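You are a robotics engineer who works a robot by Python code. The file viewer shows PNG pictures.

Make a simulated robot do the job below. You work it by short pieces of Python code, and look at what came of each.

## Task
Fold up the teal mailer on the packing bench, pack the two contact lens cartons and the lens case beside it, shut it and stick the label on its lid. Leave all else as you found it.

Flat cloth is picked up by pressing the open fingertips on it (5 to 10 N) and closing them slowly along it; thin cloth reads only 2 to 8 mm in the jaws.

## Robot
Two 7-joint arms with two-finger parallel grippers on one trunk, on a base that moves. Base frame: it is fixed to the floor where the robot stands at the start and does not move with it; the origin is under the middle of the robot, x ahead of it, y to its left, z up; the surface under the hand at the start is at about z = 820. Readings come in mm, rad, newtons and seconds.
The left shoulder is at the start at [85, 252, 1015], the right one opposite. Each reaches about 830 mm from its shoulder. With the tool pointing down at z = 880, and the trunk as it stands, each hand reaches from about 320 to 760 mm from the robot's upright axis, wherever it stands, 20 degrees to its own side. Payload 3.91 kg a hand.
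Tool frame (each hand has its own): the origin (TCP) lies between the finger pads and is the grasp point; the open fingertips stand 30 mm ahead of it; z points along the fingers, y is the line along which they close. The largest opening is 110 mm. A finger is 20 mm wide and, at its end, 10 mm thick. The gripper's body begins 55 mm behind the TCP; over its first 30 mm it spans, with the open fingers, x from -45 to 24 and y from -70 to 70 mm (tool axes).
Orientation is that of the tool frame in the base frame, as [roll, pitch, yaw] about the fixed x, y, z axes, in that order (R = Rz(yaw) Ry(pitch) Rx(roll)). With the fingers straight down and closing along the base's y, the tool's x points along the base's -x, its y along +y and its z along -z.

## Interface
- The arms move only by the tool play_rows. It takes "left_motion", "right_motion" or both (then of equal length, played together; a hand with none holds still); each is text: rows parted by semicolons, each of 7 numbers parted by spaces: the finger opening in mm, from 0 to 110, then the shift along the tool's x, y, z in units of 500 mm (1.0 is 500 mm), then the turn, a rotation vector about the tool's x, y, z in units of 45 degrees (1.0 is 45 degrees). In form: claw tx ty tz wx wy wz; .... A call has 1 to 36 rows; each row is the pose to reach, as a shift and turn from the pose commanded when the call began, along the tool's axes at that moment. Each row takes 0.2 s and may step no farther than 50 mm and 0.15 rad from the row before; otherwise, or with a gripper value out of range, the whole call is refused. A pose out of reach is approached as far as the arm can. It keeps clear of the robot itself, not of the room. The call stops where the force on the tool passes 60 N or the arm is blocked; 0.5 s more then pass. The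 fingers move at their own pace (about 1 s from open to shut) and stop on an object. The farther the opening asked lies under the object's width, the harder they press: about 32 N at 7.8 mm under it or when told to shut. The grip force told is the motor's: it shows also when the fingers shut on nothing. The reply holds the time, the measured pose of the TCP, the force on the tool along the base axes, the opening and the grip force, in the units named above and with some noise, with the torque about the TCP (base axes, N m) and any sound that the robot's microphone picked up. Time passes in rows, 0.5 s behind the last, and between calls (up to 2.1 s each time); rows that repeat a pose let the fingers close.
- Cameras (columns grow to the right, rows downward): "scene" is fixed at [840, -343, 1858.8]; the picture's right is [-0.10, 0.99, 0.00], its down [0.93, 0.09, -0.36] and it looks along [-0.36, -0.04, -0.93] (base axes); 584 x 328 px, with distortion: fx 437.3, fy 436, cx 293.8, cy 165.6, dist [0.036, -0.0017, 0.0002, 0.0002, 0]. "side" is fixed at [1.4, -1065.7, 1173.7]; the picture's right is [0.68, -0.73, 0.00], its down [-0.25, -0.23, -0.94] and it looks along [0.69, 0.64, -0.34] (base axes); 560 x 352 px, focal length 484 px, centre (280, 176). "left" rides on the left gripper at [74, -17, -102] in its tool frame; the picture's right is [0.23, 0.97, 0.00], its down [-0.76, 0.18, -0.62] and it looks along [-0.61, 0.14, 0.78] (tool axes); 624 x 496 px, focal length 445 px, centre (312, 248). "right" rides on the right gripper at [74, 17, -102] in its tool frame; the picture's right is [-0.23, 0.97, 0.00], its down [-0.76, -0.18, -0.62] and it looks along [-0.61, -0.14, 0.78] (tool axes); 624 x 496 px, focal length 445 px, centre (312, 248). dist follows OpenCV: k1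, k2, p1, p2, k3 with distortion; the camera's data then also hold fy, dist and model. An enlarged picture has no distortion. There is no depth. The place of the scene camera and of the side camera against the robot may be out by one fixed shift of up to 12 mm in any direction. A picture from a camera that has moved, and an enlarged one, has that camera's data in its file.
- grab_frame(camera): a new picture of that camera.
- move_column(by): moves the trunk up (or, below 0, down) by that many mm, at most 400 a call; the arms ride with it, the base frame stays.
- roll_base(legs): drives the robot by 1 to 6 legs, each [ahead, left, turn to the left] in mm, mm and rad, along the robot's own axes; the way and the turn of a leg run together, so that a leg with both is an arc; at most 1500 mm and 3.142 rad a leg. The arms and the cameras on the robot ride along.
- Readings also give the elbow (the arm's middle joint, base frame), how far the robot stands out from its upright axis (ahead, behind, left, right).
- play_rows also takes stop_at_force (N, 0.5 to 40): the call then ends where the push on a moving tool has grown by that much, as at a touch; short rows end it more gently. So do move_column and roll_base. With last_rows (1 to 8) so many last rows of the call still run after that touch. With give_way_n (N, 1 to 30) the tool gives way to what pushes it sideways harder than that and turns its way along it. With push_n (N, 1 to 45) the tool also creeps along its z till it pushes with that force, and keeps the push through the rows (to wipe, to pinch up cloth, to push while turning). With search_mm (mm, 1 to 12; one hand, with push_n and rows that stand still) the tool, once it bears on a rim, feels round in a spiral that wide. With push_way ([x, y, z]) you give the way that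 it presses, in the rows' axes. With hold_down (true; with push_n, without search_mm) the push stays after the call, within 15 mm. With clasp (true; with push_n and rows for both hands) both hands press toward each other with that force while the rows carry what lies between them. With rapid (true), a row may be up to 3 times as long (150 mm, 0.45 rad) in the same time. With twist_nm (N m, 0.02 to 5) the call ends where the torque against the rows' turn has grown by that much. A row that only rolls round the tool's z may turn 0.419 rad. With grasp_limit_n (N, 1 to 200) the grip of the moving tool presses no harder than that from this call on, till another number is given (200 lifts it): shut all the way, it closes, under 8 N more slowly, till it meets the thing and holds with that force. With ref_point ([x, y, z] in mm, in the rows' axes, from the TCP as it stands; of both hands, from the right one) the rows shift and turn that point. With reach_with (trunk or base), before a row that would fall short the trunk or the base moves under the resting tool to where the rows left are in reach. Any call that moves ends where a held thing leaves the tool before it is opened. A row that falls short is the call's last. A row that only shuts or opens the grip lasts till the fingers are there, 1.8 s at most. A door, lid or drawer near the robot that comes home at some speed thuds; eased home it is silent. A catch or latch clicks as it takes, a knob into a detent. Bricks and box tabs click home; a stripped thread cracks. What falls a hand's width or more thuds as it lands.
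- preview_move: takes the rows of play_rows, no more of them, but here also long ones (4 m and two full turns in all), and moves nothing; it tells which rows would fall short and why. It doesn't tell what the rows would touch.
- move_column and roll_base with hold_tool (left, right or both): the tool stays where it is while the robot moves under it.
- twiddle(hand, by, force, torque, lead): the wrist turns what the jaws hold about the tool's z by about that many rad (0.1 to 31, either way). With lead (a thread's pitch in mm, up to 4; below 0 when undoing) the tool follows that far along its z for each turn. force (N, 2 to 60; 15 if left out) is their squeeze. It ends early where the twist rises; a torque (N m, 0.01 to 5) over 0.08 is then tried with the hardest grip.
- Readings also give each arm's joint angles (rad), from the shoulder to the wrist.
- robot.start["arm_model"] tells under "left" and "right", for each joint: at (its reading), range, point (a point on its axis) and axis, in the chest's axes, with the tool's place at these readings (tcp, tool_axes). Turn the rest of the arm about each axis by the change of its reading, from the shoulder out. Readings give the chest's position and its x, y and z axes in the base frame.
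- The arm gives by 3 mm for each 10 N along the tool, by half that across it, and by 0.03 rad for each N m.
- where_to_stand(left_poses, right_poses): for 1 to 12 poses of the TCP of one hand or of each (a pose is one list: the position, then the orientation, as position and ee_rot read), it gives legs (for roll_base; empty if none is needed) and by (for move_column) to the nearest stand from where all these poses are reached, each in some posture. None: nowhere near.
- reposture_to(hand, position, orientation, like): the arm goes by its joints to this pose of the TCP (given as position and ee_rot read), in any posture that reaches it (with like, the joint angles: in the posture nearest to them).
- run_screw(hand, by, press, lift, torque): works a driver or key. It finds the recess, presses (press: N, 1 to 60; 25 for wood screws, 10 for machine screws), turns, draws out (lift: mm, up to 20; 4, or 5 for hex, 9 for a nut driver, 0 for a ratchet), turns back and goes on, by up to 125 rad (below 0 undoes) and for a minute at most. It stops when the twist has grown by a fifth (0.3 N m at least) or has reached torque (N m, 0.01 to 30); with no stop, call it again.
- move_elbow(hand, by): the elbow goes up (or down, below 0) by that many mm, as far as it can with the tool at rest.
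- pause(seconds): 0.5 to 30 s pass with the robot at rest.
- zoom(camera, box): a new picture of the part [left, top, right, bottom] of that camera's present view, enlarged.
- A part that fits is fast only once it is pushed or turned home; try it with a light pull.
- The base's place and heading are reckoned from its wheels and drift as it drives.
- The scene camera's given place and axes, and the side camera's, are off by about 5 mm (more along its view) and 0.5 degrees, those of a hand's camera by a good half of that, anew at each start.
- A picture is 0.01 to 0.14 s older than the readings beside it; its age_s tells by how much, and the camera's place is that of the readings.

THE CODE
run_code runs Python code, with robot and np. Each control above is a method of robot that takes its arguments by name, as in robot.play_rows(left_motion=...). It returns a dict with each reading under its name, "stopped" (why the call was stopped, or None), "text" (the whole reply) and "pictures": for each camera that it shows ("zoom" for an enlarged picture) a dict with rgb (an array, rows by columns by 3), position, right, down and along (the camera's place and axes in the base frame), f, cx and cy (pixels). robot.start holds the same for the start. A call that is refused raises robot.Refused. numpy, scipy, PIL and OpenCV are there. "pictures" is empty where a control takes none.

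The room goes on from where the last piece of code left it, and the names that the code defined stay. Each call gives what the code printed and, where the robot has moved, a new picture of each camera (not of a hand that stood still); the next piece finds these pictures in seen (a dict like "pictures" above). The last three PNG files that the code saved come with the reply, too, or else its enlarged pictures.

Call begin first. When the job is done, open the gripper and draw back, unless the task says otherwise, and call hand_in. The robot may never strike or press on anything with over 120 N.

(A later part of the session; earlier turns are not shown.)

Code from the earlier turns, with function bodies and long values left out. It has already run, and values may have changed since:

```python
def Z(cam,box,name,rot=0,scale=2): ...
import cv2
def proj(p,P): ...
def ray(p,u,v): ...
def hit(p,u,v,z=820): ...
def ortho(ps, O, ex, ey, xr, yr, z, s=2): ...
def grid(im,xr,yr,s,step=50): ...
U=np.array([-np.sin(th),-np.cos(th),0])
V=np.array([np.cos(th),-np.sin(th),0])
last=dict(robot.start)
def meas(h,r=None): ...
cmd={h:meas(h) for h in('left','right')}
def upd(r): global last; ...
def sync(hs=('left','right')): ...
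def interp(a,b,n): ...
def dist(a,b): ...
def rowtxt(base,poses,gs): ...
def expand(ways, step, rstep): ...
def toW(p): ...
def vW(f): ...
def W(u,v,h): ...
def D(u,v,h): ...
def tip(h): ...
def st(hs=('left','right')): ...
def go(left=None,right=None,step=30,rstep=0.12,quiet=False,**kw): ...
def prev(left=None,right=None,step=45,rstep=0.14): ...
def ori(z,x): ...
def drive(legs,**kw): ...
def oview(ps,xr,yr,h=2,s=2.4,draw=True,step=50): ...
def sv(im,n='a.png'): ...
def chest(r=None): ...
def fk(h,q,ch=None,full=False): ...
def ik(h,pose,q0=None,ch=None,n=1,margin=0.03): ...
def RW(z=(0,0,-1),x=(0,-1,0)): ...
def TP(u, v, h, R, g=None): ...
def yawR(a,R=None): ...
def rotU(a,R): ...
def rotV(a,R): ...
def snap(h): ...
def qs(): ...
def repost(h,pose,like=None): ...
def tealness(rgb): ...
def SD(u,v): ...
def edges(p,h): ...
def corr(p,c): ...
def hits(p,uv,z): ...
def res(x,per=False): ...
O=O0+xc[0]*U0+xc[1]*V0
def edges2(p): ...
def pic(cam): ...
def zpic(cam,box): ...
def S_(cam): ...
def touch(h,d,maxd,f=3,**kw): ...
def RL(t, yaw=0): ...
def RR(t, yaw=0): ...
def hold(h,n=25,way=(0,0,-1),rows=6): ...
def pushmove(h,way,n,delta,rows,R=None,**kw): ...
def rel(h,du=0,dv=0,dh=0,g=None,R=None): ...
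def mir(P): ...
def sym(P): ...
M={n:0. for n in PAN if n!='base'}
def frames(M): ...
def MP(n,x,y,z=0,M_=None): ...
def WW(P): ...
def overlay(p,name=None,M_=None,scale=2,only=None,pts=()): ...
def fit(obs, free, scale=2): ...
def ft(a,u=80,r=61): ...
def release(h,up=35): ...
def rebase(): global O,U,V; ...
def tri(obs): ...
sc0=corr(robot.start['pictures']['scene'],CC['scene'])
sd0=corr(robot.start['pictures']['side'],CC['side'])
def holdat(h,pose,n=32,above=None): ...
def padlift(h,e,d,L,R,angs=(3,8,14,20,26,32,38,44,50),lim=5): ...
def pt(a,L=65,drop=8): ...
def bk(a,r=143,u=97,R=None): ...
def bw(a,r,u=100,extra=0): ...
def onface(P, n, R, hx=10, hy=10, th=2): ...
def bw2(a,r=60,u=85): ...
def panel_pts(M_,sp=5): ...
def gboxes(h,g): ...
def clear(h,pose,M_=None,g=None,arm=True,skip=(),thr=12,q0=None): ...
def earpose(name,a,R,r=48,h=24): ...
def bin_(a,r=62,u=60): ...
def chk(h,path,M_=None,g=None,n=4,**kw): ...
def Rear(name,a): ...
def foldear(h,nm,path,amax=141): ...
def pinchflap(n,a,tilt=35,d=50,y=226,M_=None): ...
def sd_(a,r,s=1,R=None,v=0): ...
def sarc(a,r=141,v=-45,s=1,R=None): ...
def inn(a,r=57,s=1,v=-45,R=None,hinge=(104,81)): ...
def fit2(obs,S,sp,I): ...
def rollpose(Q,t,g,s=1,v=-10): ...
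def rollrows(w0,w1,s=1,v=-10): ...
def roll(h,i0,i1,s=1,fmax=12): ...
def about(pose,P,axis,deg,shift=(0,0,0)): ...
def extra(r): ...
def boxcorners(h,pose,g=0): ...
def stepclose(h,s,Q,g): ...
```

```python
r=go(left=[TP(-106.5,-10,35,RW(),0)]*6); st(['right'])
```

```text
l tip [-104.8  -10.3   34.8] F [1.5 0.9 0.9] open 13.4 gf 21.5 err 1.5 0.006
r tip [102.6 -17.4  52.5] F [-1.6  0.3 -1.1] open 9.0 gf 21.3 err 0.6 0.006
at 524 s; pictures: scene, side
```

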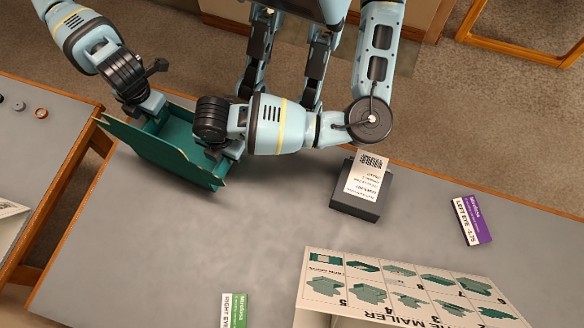

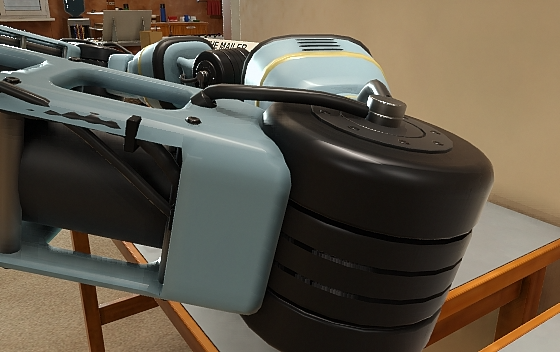

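```python
r=upd(robot.pause(seconds=1)); st(); print(r['text'])
p=zpic('left',[230,0,450,175]); im=p['rgb'].astype(float); im=(255*(im/255)**0.55).astype(np.uint8); sv(cv2.resize(im,None,fx=2,fy=2,interpolation=cv2.INTER_CUBIC),'a.png')
p=zpic('right',[200,0,420,175]); im=p['rgb'].astype(float); im=(255*(im/255)**0.55).astype(np.uint8); sv(cv2.resize(im,None,fx=2,fy=2,interpolation=cv2.INTER_CUBIC),'b.png')
```

```text
l tip [-104.8  -10.3   34.7] F [1.9 0.6 2. ] open 12.8 gf 20.3 err 1.5 0.006
r tip [102.7 -17.4  52.5] F [-1.6  0.3 -1. ] open 9.0 gf 20.7 err 0.6 0.006
time: 524.8
left_position: [453.8, -541.8, 885.2]
left_ee_rot: [-3.136, -0.002, 2.783]
left_force: [-0.1, -2.0, 2.0]
left_mean force: [-0.19, -1.35, 0.76]
left_ft_torque: [-0.34, 0.16, 0.12]
left_opening: 12.8
left_finger_force: 20.3
left_joint angles: [1.672, 0.337, -1.353, 1.648, -1.885, 1.686, -1.953]
left_elbow: [418.1, -234.7, 1048.1]
right_position: [374.0, -733.8, 903.0]
right_ee_rot: [3.14, -0.001, 2.789]
right_force: [0.9, 1.4, -1.0]
right_mean force: [0.6, 1.6, -0.69]
right_ft_torque: [0.12, -0.02, -0.02]
right_opening: 9.0
right_finger_force: 20.7
right_joint angles: [1.735, 0.66, -1.396, 1.894, -1.778, 1.639, -1.876]
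right_elbow: [164.7, -963.4, 1079.6]
trunk travel left (down, up): [-413.0, 101.0]
robot x, y, heading: [-34.8, -448.5, -0.289]
stands out: [536.0, 285.0, 401.0, 500.0]
chest position: [12.5, -461.4, 1159.7]
chest axes: [[0.8648, -0.2608, -0.4292], [0.2887, 0.9574, 0.0], [0.4109, -0.1239, 0.9032]]
stops so far: 1, the hardest at 76 N
at 525 s; pictures: scene, side, a.png, b.png
```

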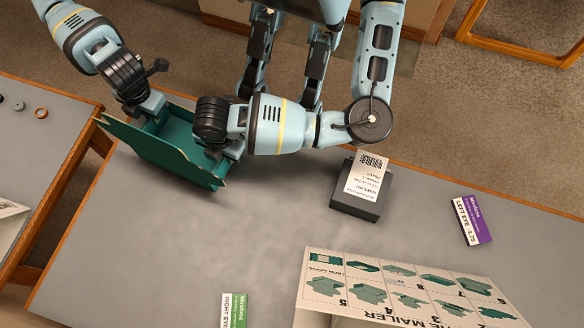

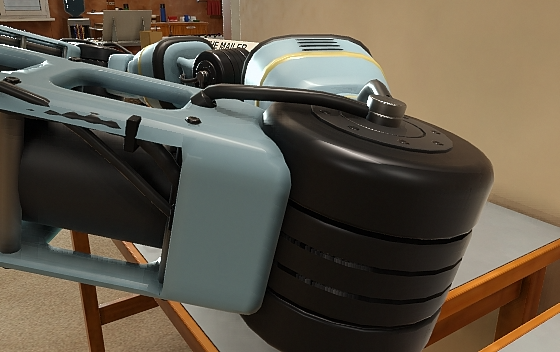

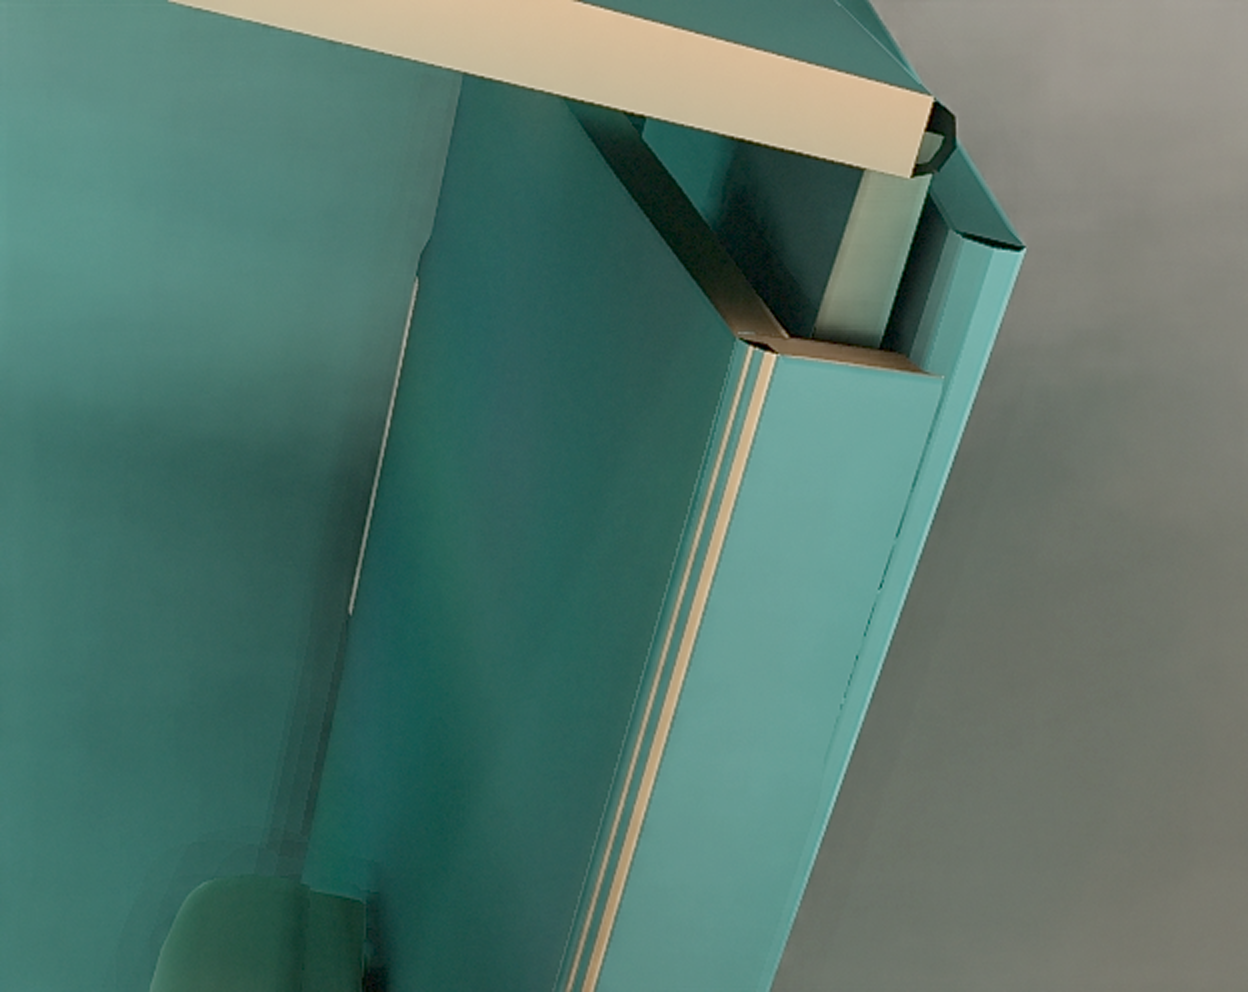

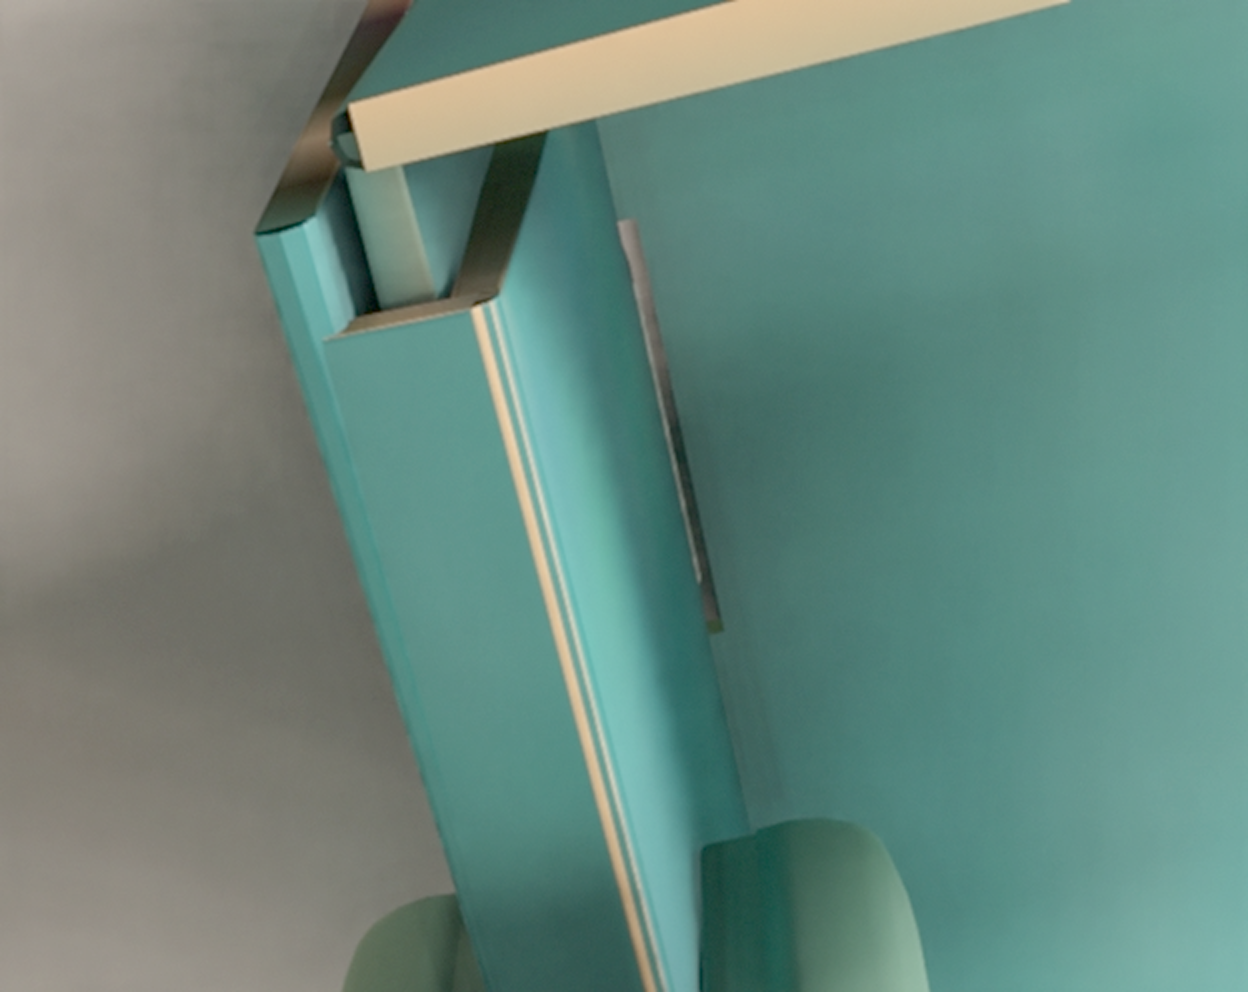

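```python
for i in range(3):
    r=go(left=[TP(-106.5,-10,36.5,RW(),0)]*8,grasp_limit_n=200)
    if r['stopped']: break
st(['right'])
```

```text
l tip [-105.9  -10.7   36.3] F [-1.2  0.2 -1.4] open 8.6 gf 31.9 err 1.1 0.010
l tip [-105.9  -10.7   36.3] F [-1.7  0.2 -0.8] open 8.6 gf 31.7 err 1.1 0.010
l tip [-105.8  -10.7   36.3] F [-2.2  0.7 -0.5] open 8.6 gf 31.6 err 1.1 0.009
r tip [103.5 -17.5  52.6] F [1.9 0.1 0.6] open 9.0 gf 20.8 err 0.2 0.013
at 530 s; pictures: scene, left, side
```

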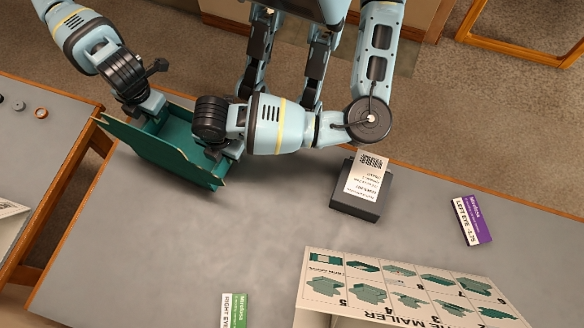

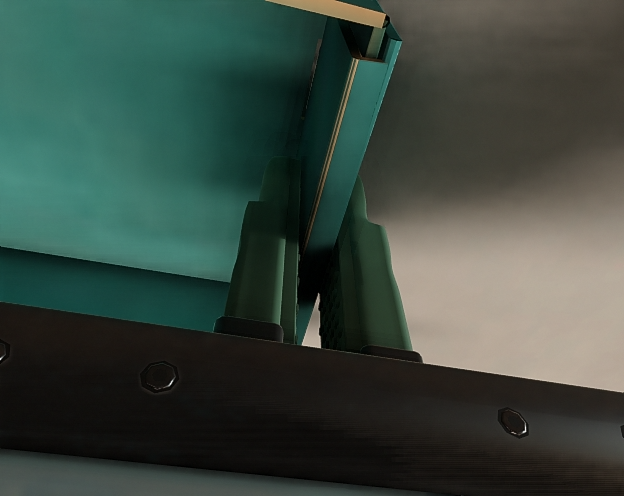

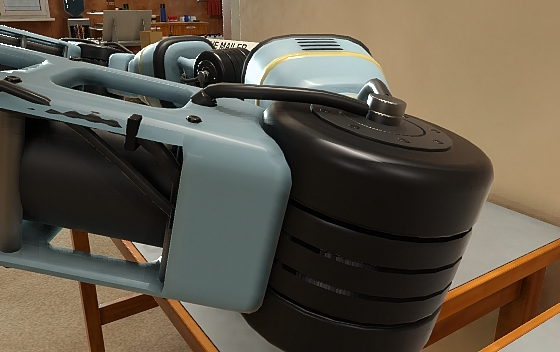

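```python
r=go(left=[TP(-105.5,-10,35,RW(),14)]*5); print(r['text'][-400:])
r=go(left=[TP(-104.5,-10,35,RW(),30)]*5); print(r['text'][-300:])
p=zpic('left',[200,0,450,200]); im=p['rgb'].astype(float); im=(255*(im/255)**0.55).astype(np.uint8); sv(cv2.resize(im,None,fx=2,fy=2,interpolation=cv2.INTER_CUBIC),'a.png')
```

```text
l tip [-105.1  -10.6   33. ] F [-0.2  0.6 -1.6] open 13.5 gf 0.2 err 2.1 0.008

right_elbow: [163.5, -961.5, 1077.7]
left joints allow a turn about the tool's z of: [1.047, -5.061]
trunk travel left (down, up): [-413.0, 101.0]
robot x, y, heading: [-34.8, -448.5, -0.289]
stands out: [537.0, 285.0, 399.0, 500.0]
chest position: [12.5, -461.5, 1159.7]
chest axes: [[0.8647, -0.2608, -0.4292], [0.2887, 0.9574, 0.0], [0.4109, -0.1239, 0.9032]]
stops so far: 1, the hardest at 76 N
l tip [-103.   -11.4   34.1] F [-0.7 -0.2  0. ] open 29.4 gf 0.0 err 2.3 0.008
]
trunk travel left (down, up): [-413.0, 101.0]
robot x, y, heading: [-34.8, -448.5, -0.289]
stands out: [536.0, 285.0, 398.0, 500.0]
chest position: [12.5, -461.4, 1159.7]
chest axes: [[0.8648, -0.2608, -0.4292], [0.2887, 0.9574, 0.0], [0.4109, -0.1239, 0.9032]]
stops so far: 1, the hardest at 76 N
at 532 s; pictures: scene, left, side, a.png
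```

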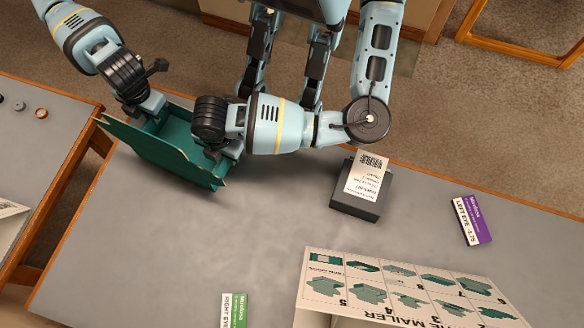

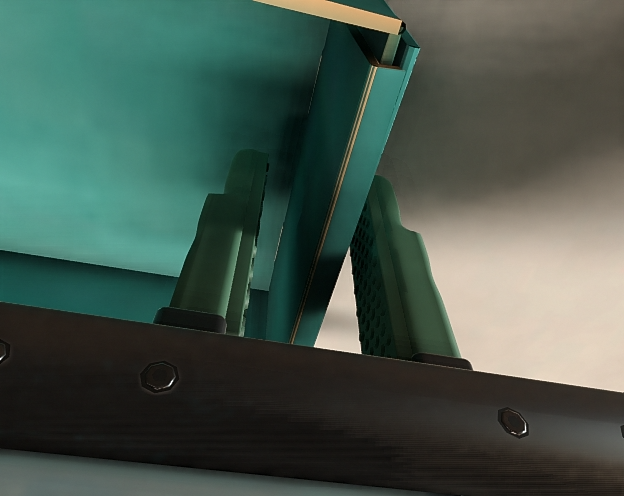

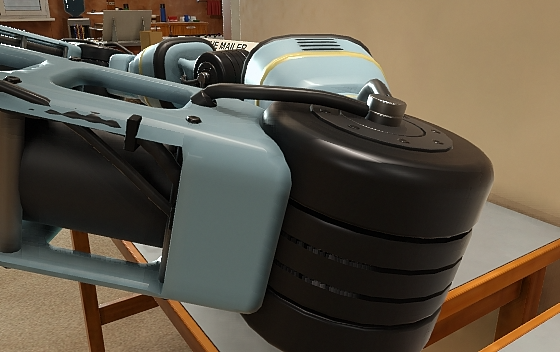

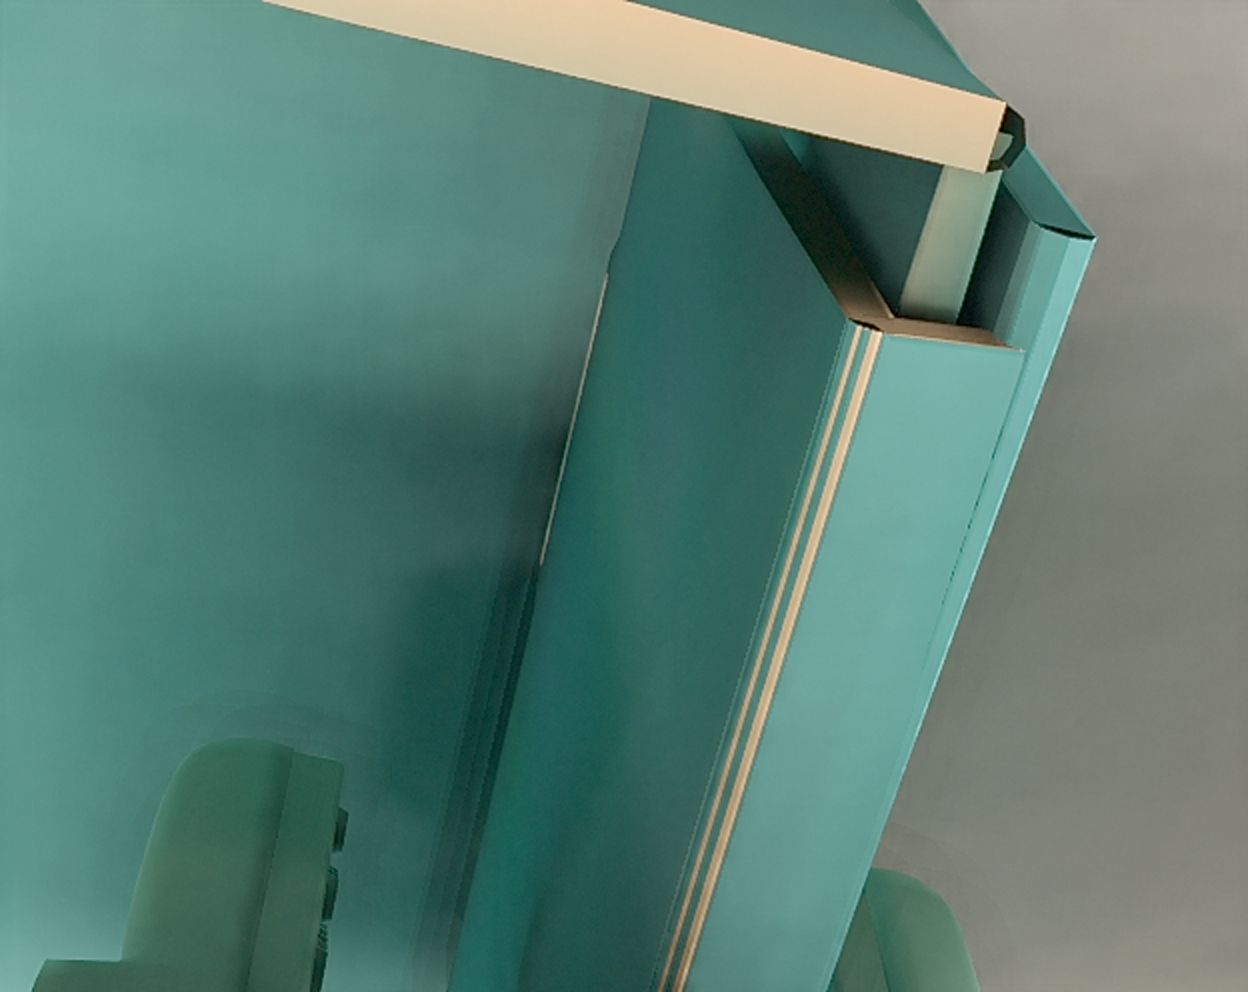

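```python
go(right=[rel('right',g=30)]*3,grasp_limit_n=200)
go(right=[TP(103,-11.4,34.1,RW(),30)],step=8)
def gam(p,g=0.55,s=2): 
    im=p['rgb'].astype(float); im=(255*(im/255)**g).astype(np.uint8); return cv2.resize(im,None,fx=s,fy=s,interpolation=cv2.INTER_CUBIC)
a=gam(zpic('left',[270,10,400,130]),0.5,1); b=gam(zpic('right',[624-400,10,624-270,130]),0.5,1)
sv(cv2.resize(np.hstack([a,b[:,::-1]]),None,fx=1.4,fy=1.4,interpolation=cv2.INTER_CUBIC),'a.png')
```

```text
r tip [103.3 -17.4  52.6] F [0.7 0.2 0.4] open 29.6 gf 0.1 err 0.2 0.010
r tip [102.4 -10.   34.7] F [ 0.9 -0.6 -0.5] open 29.6 gf 0.1 err 1.7 0.010
at 534 s; pictures: scene, right, side, a.png
```

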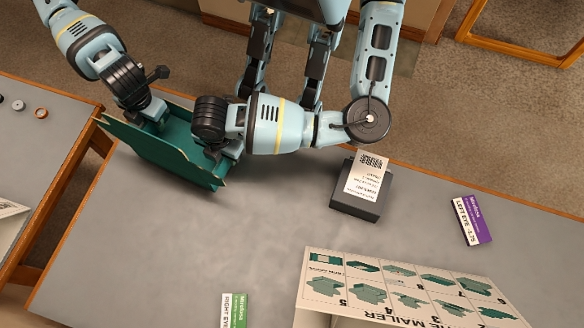

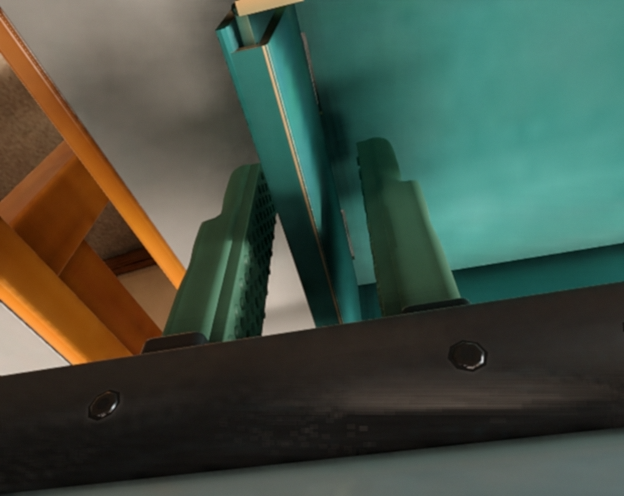

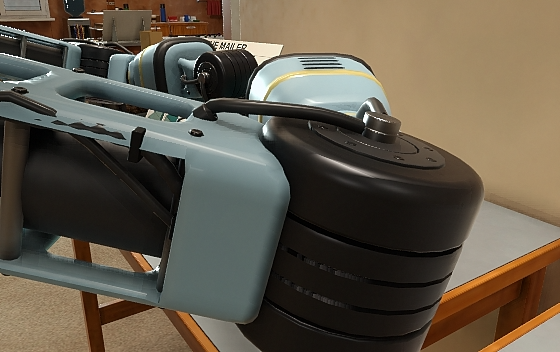

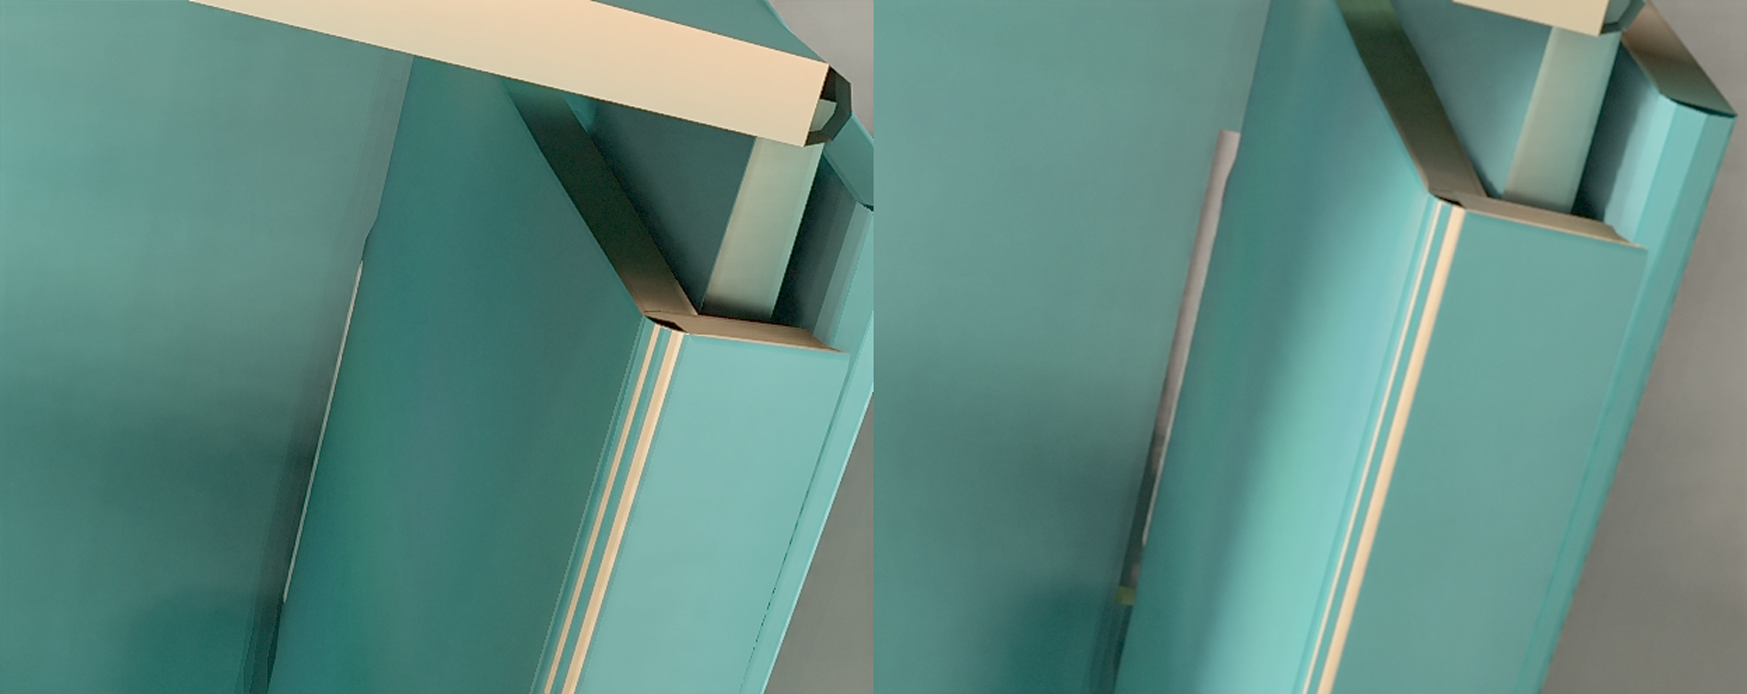

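```python
go(left=[TP(-105.5,-10,30,RW(),30)],step=6)
r=go(left=[TP(-106,-10,30,RW(),0)]*5,grasp_limit_n=200)
r=go(left=[TP(-106,-10,31.5,RW(),0)]*6)
sv(gam(zpic('left',[250,0,400,140]),0.5,1.5),'a.png')
if last['left_opening']<9.5:
    r=go(left=[cmd['left']]*4,grasp_limit_n=12)
    r=go(left=[rel('left',dh=-5)],step=1,stop_at_force=18)
    r=go(left=[cmd['left']]*3)
sv(gam(zpic('left',[250,0,400,140]),0.5,1.5),'b.png')
```

```text
l tip [-102.8  -10.    28.3] F [ 0.1  0.6 -0.2] open 29.4 gf 0.1 err 3.4 0.008
l tip [-105.5  -10.2   29.2] F [ 0.4 -0.   0. ] open 8.6 gf 31.9 err 1.0 0.007
l tip [-104.4  -10.    31.4] F [ 0.1  0.7 -0.5] open 8.6 gf 31.5 err 2.0 0.014
l tip [-104.5  -10.    31.1] F [-0.1 -1.  -1.6] open 9.1 gf 14.1 err 1.7 0.006
l tip [-105.5  -11.2   27.6] F [-0.2  0.2  4.1] open 9.1 gf 14.2 err 1.6 0.007
l tip [-105.4  -11.1   27.6] F [-1.   0.9  4.3] open 9.1 gf 13.9 err 1.6 0.006
at 540 s; pictures: scene, left, side, a.png, b.png
```

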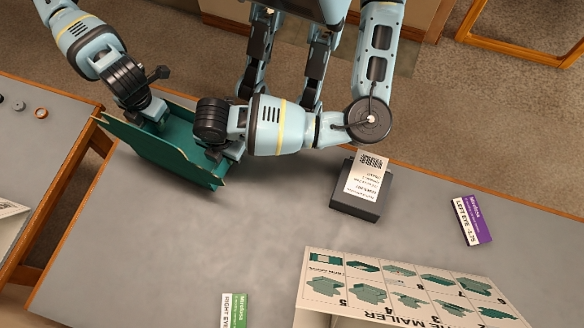

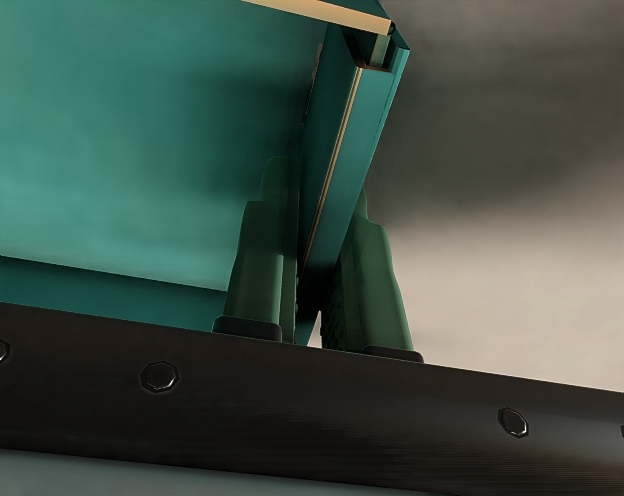

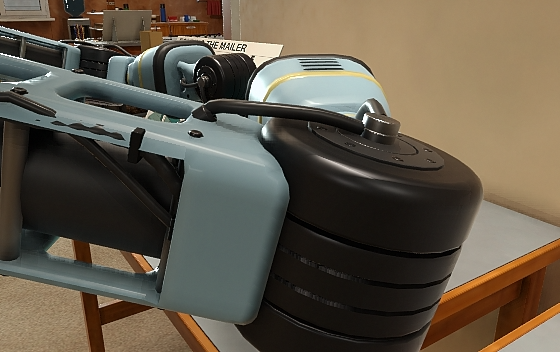

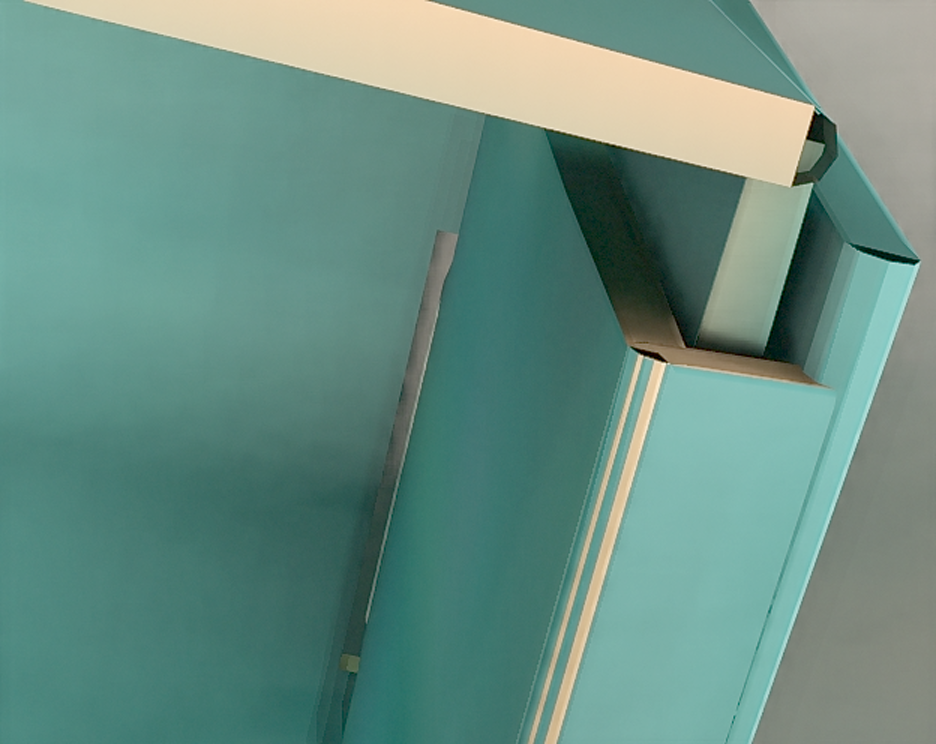

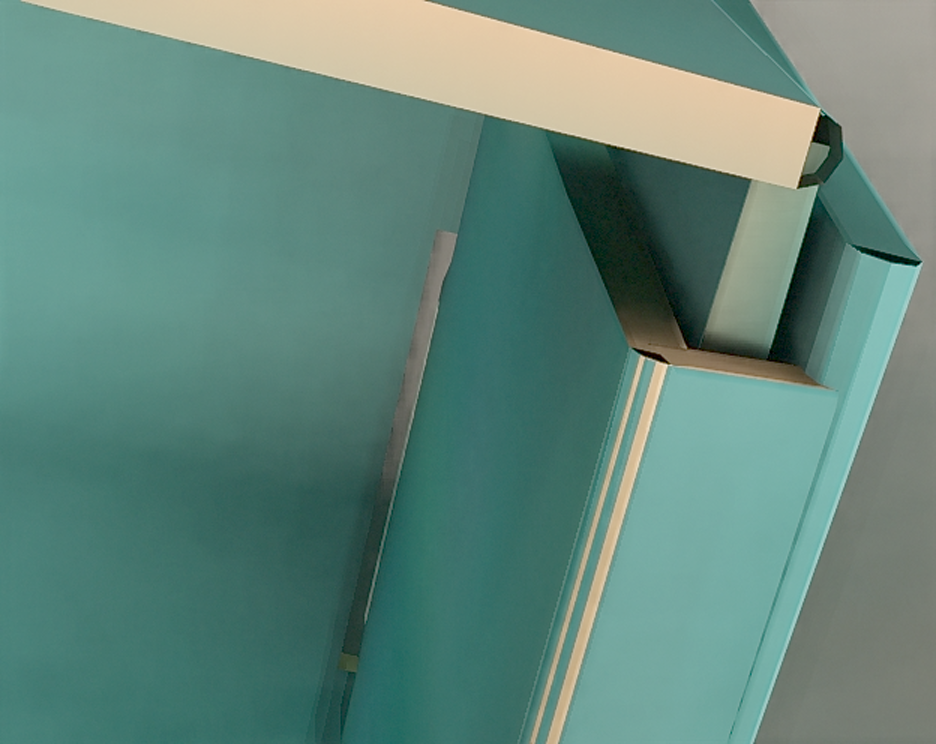

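```python
r=go(left=[rel('left',dh=-7)],step=1,stop_at_force=16)
r=go(left=[cmd['left']]*4)
sv(gam(zpic('left',[250,0,400,140]),0.5,1.5),'b.png')
```

```text
>> ['heard: click, click']
l tip [-105.1   -8.6   25.4] F [-0.2 -0.5 15.3] open 9.4 gf 13.1 err 6.1 0.002
l tip [-105.1   -8.6   25.4] F [-0.1  0.3 15.1] open 9.3 gf 12.5 err 6.1 0.002
at 543 s; pictures: scene, side, b.png
```

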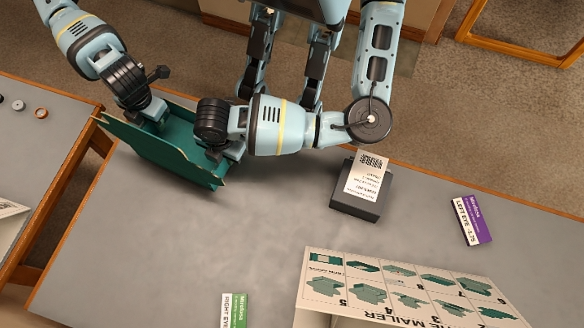

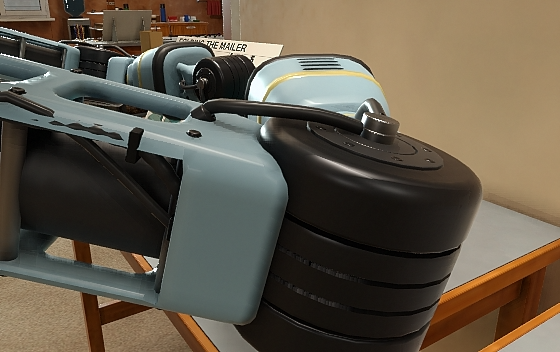

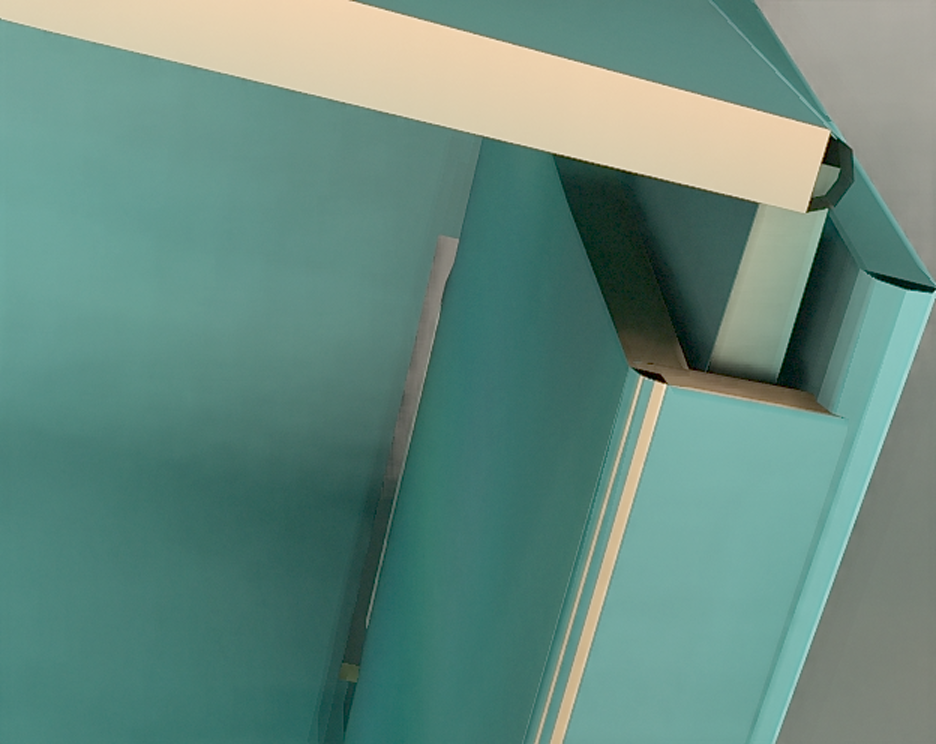

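```python
r=go(right=[TP(104.5,-10,30,RW(),30)],step=6)
r=go(right=[rel('right',g=0)]*4,grasp_limit_n=12)
r=go(right=[rel('right',dh=-9)],step=1,stop_at_force=15)
r=go(right=[cmd['right']]*3)
sync(); 
go(left=[rel('left',dh=0.5,g=30)]*4,right=[rel('right',dh=0.5,g=30)]*4,grasp_limit_n=200)
a=gam(zpic('left',[270,10,400,130]),0.5,1); b=gam(zpic('right',[624-400,10,624-270,130]),0.5,1)
sv(cv2.resize(np.hstack([a,b[:,::-1]]),None,fx=1.4,fy=1.4,interpolation=cv2.INTER_CUBIC),'a.png')
```

```text
r tip [104.7 -10.2  31.3] F [-0.5  0.2  0.4] open 29.6 gf 0.1 err 1.3 0.009
r tip [105.1 -10.5  31.4] F [ 2.6 -0.9  1.9] open 8.7 gf 20.5 err 1.5 0.007
  >> ["stopped in row 9 (right hand): the force on the tool changed by as much as was asked; the commanded pose now lies on the row's line, as far along as the tool got"]
STOPPED stopped in row 9 (right hand): the force on the tool changed by as much as was asked; the commanded pose now lies on the row's line, as far along as the tool got
r tip [104.4  -9.6  29.9] F [ 0.6 -0.8  2.4] open 8.7 gf 20.3 err 0.0 0.000
r tip [104.4  -9.6  29.9] F [ 1.  -0.9  1.9] open 8.7 gf 19.7 err 0.0 0.000
l tip [-104.8  -10.2   25.3] F [0.5 0.5 0.2] open 30.2 gf 0.1 err 1.4 0.000
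r tip [104.4 -10.   29.9] F [ 1.  -0.6  0.3] open 30.1 gf 0.1 err 0.7 0.002
at 550 s; pictures: scene, right, left, side, a.png
```

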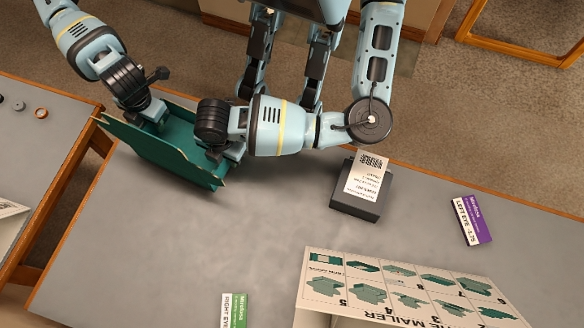

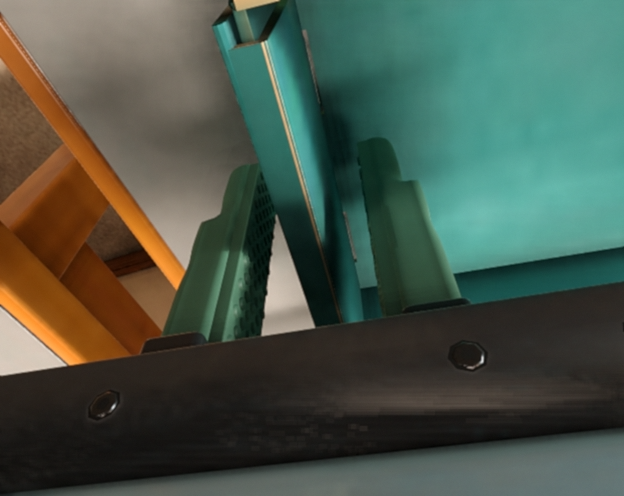

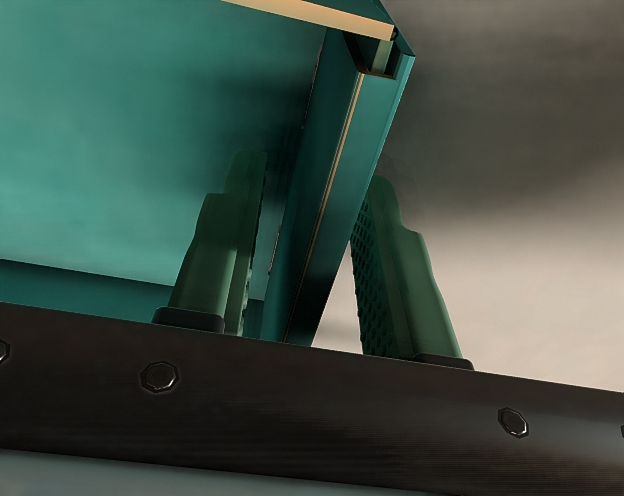

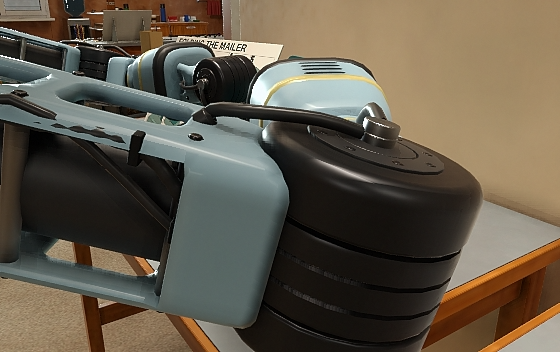

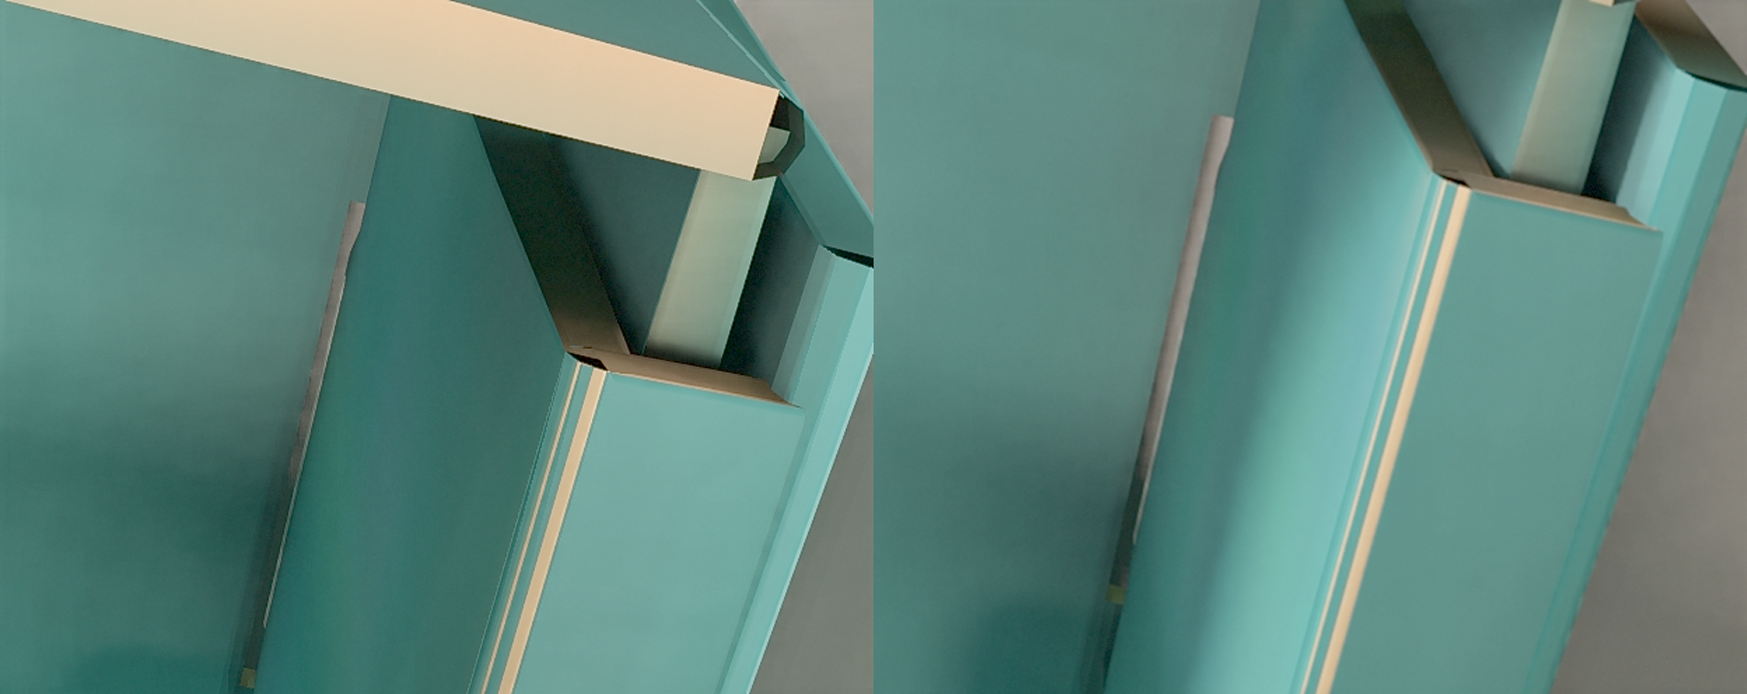

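```python
M.update(Sl=90,spl=90,Il=90,Sr=90,spr=90,Ir=90,eFl=90,eBl=90,eFr=90,eBr=90)
go(left=[rel('left',dh=100)],right=[rel('right',dh=100)],step=20)
go(left=[TP(-260,-40,200,RW(),80)],right=[TP(170,-90,170,RW(),80)])
print('O',O,'U',U,'V',V)
pc=pic('scene'); sv(cv2.resize(pc['rgb'],None,fx=2.5,fy=2.5,interpolation=cv2.INTER_CUBIC),'a.png')
sv(cv2.resize(sd0['rgb'],None,fx=2.5,fy=2.5,interpolation=cv2.INTER_CUBIC),'b.png')
sv(cv2.resize(sc0['rgb'],None,fx=2.5,fy=2.5,interpolation=cv2.INTER_CUBIC),'c.png')
```

```text
l tip [-105.8   -9.7  125.6] F [ 0.1  0.3 -0.2] open 30.2 gf 0.0 err 1.8 0.002
r tip [104.3 -10.5 129.4] F [-0.5 -0.4  0.7] open 30.1 gf 0.1 err 1.4 0.002
l tip [-261.3  -38.1  199.2] F [-0.2 -0.9 -0.4] open 80.2 gf 0.0 err 2.5 0.004
r tip [171.5 -89.4 169.6] F [-0.  -0.4 -0.2] open 80.5 gf 0.0 err 1.5 0.006
O [ 426.41093883 -643.69231111  820.5       ] U [-0.35192886 -0.93602675  0.        ] V [ 0.93602675 -0.35192886  0.        ]
at 553 s; pictures: scene, right, left, side, a.png, b.png, c.png
```

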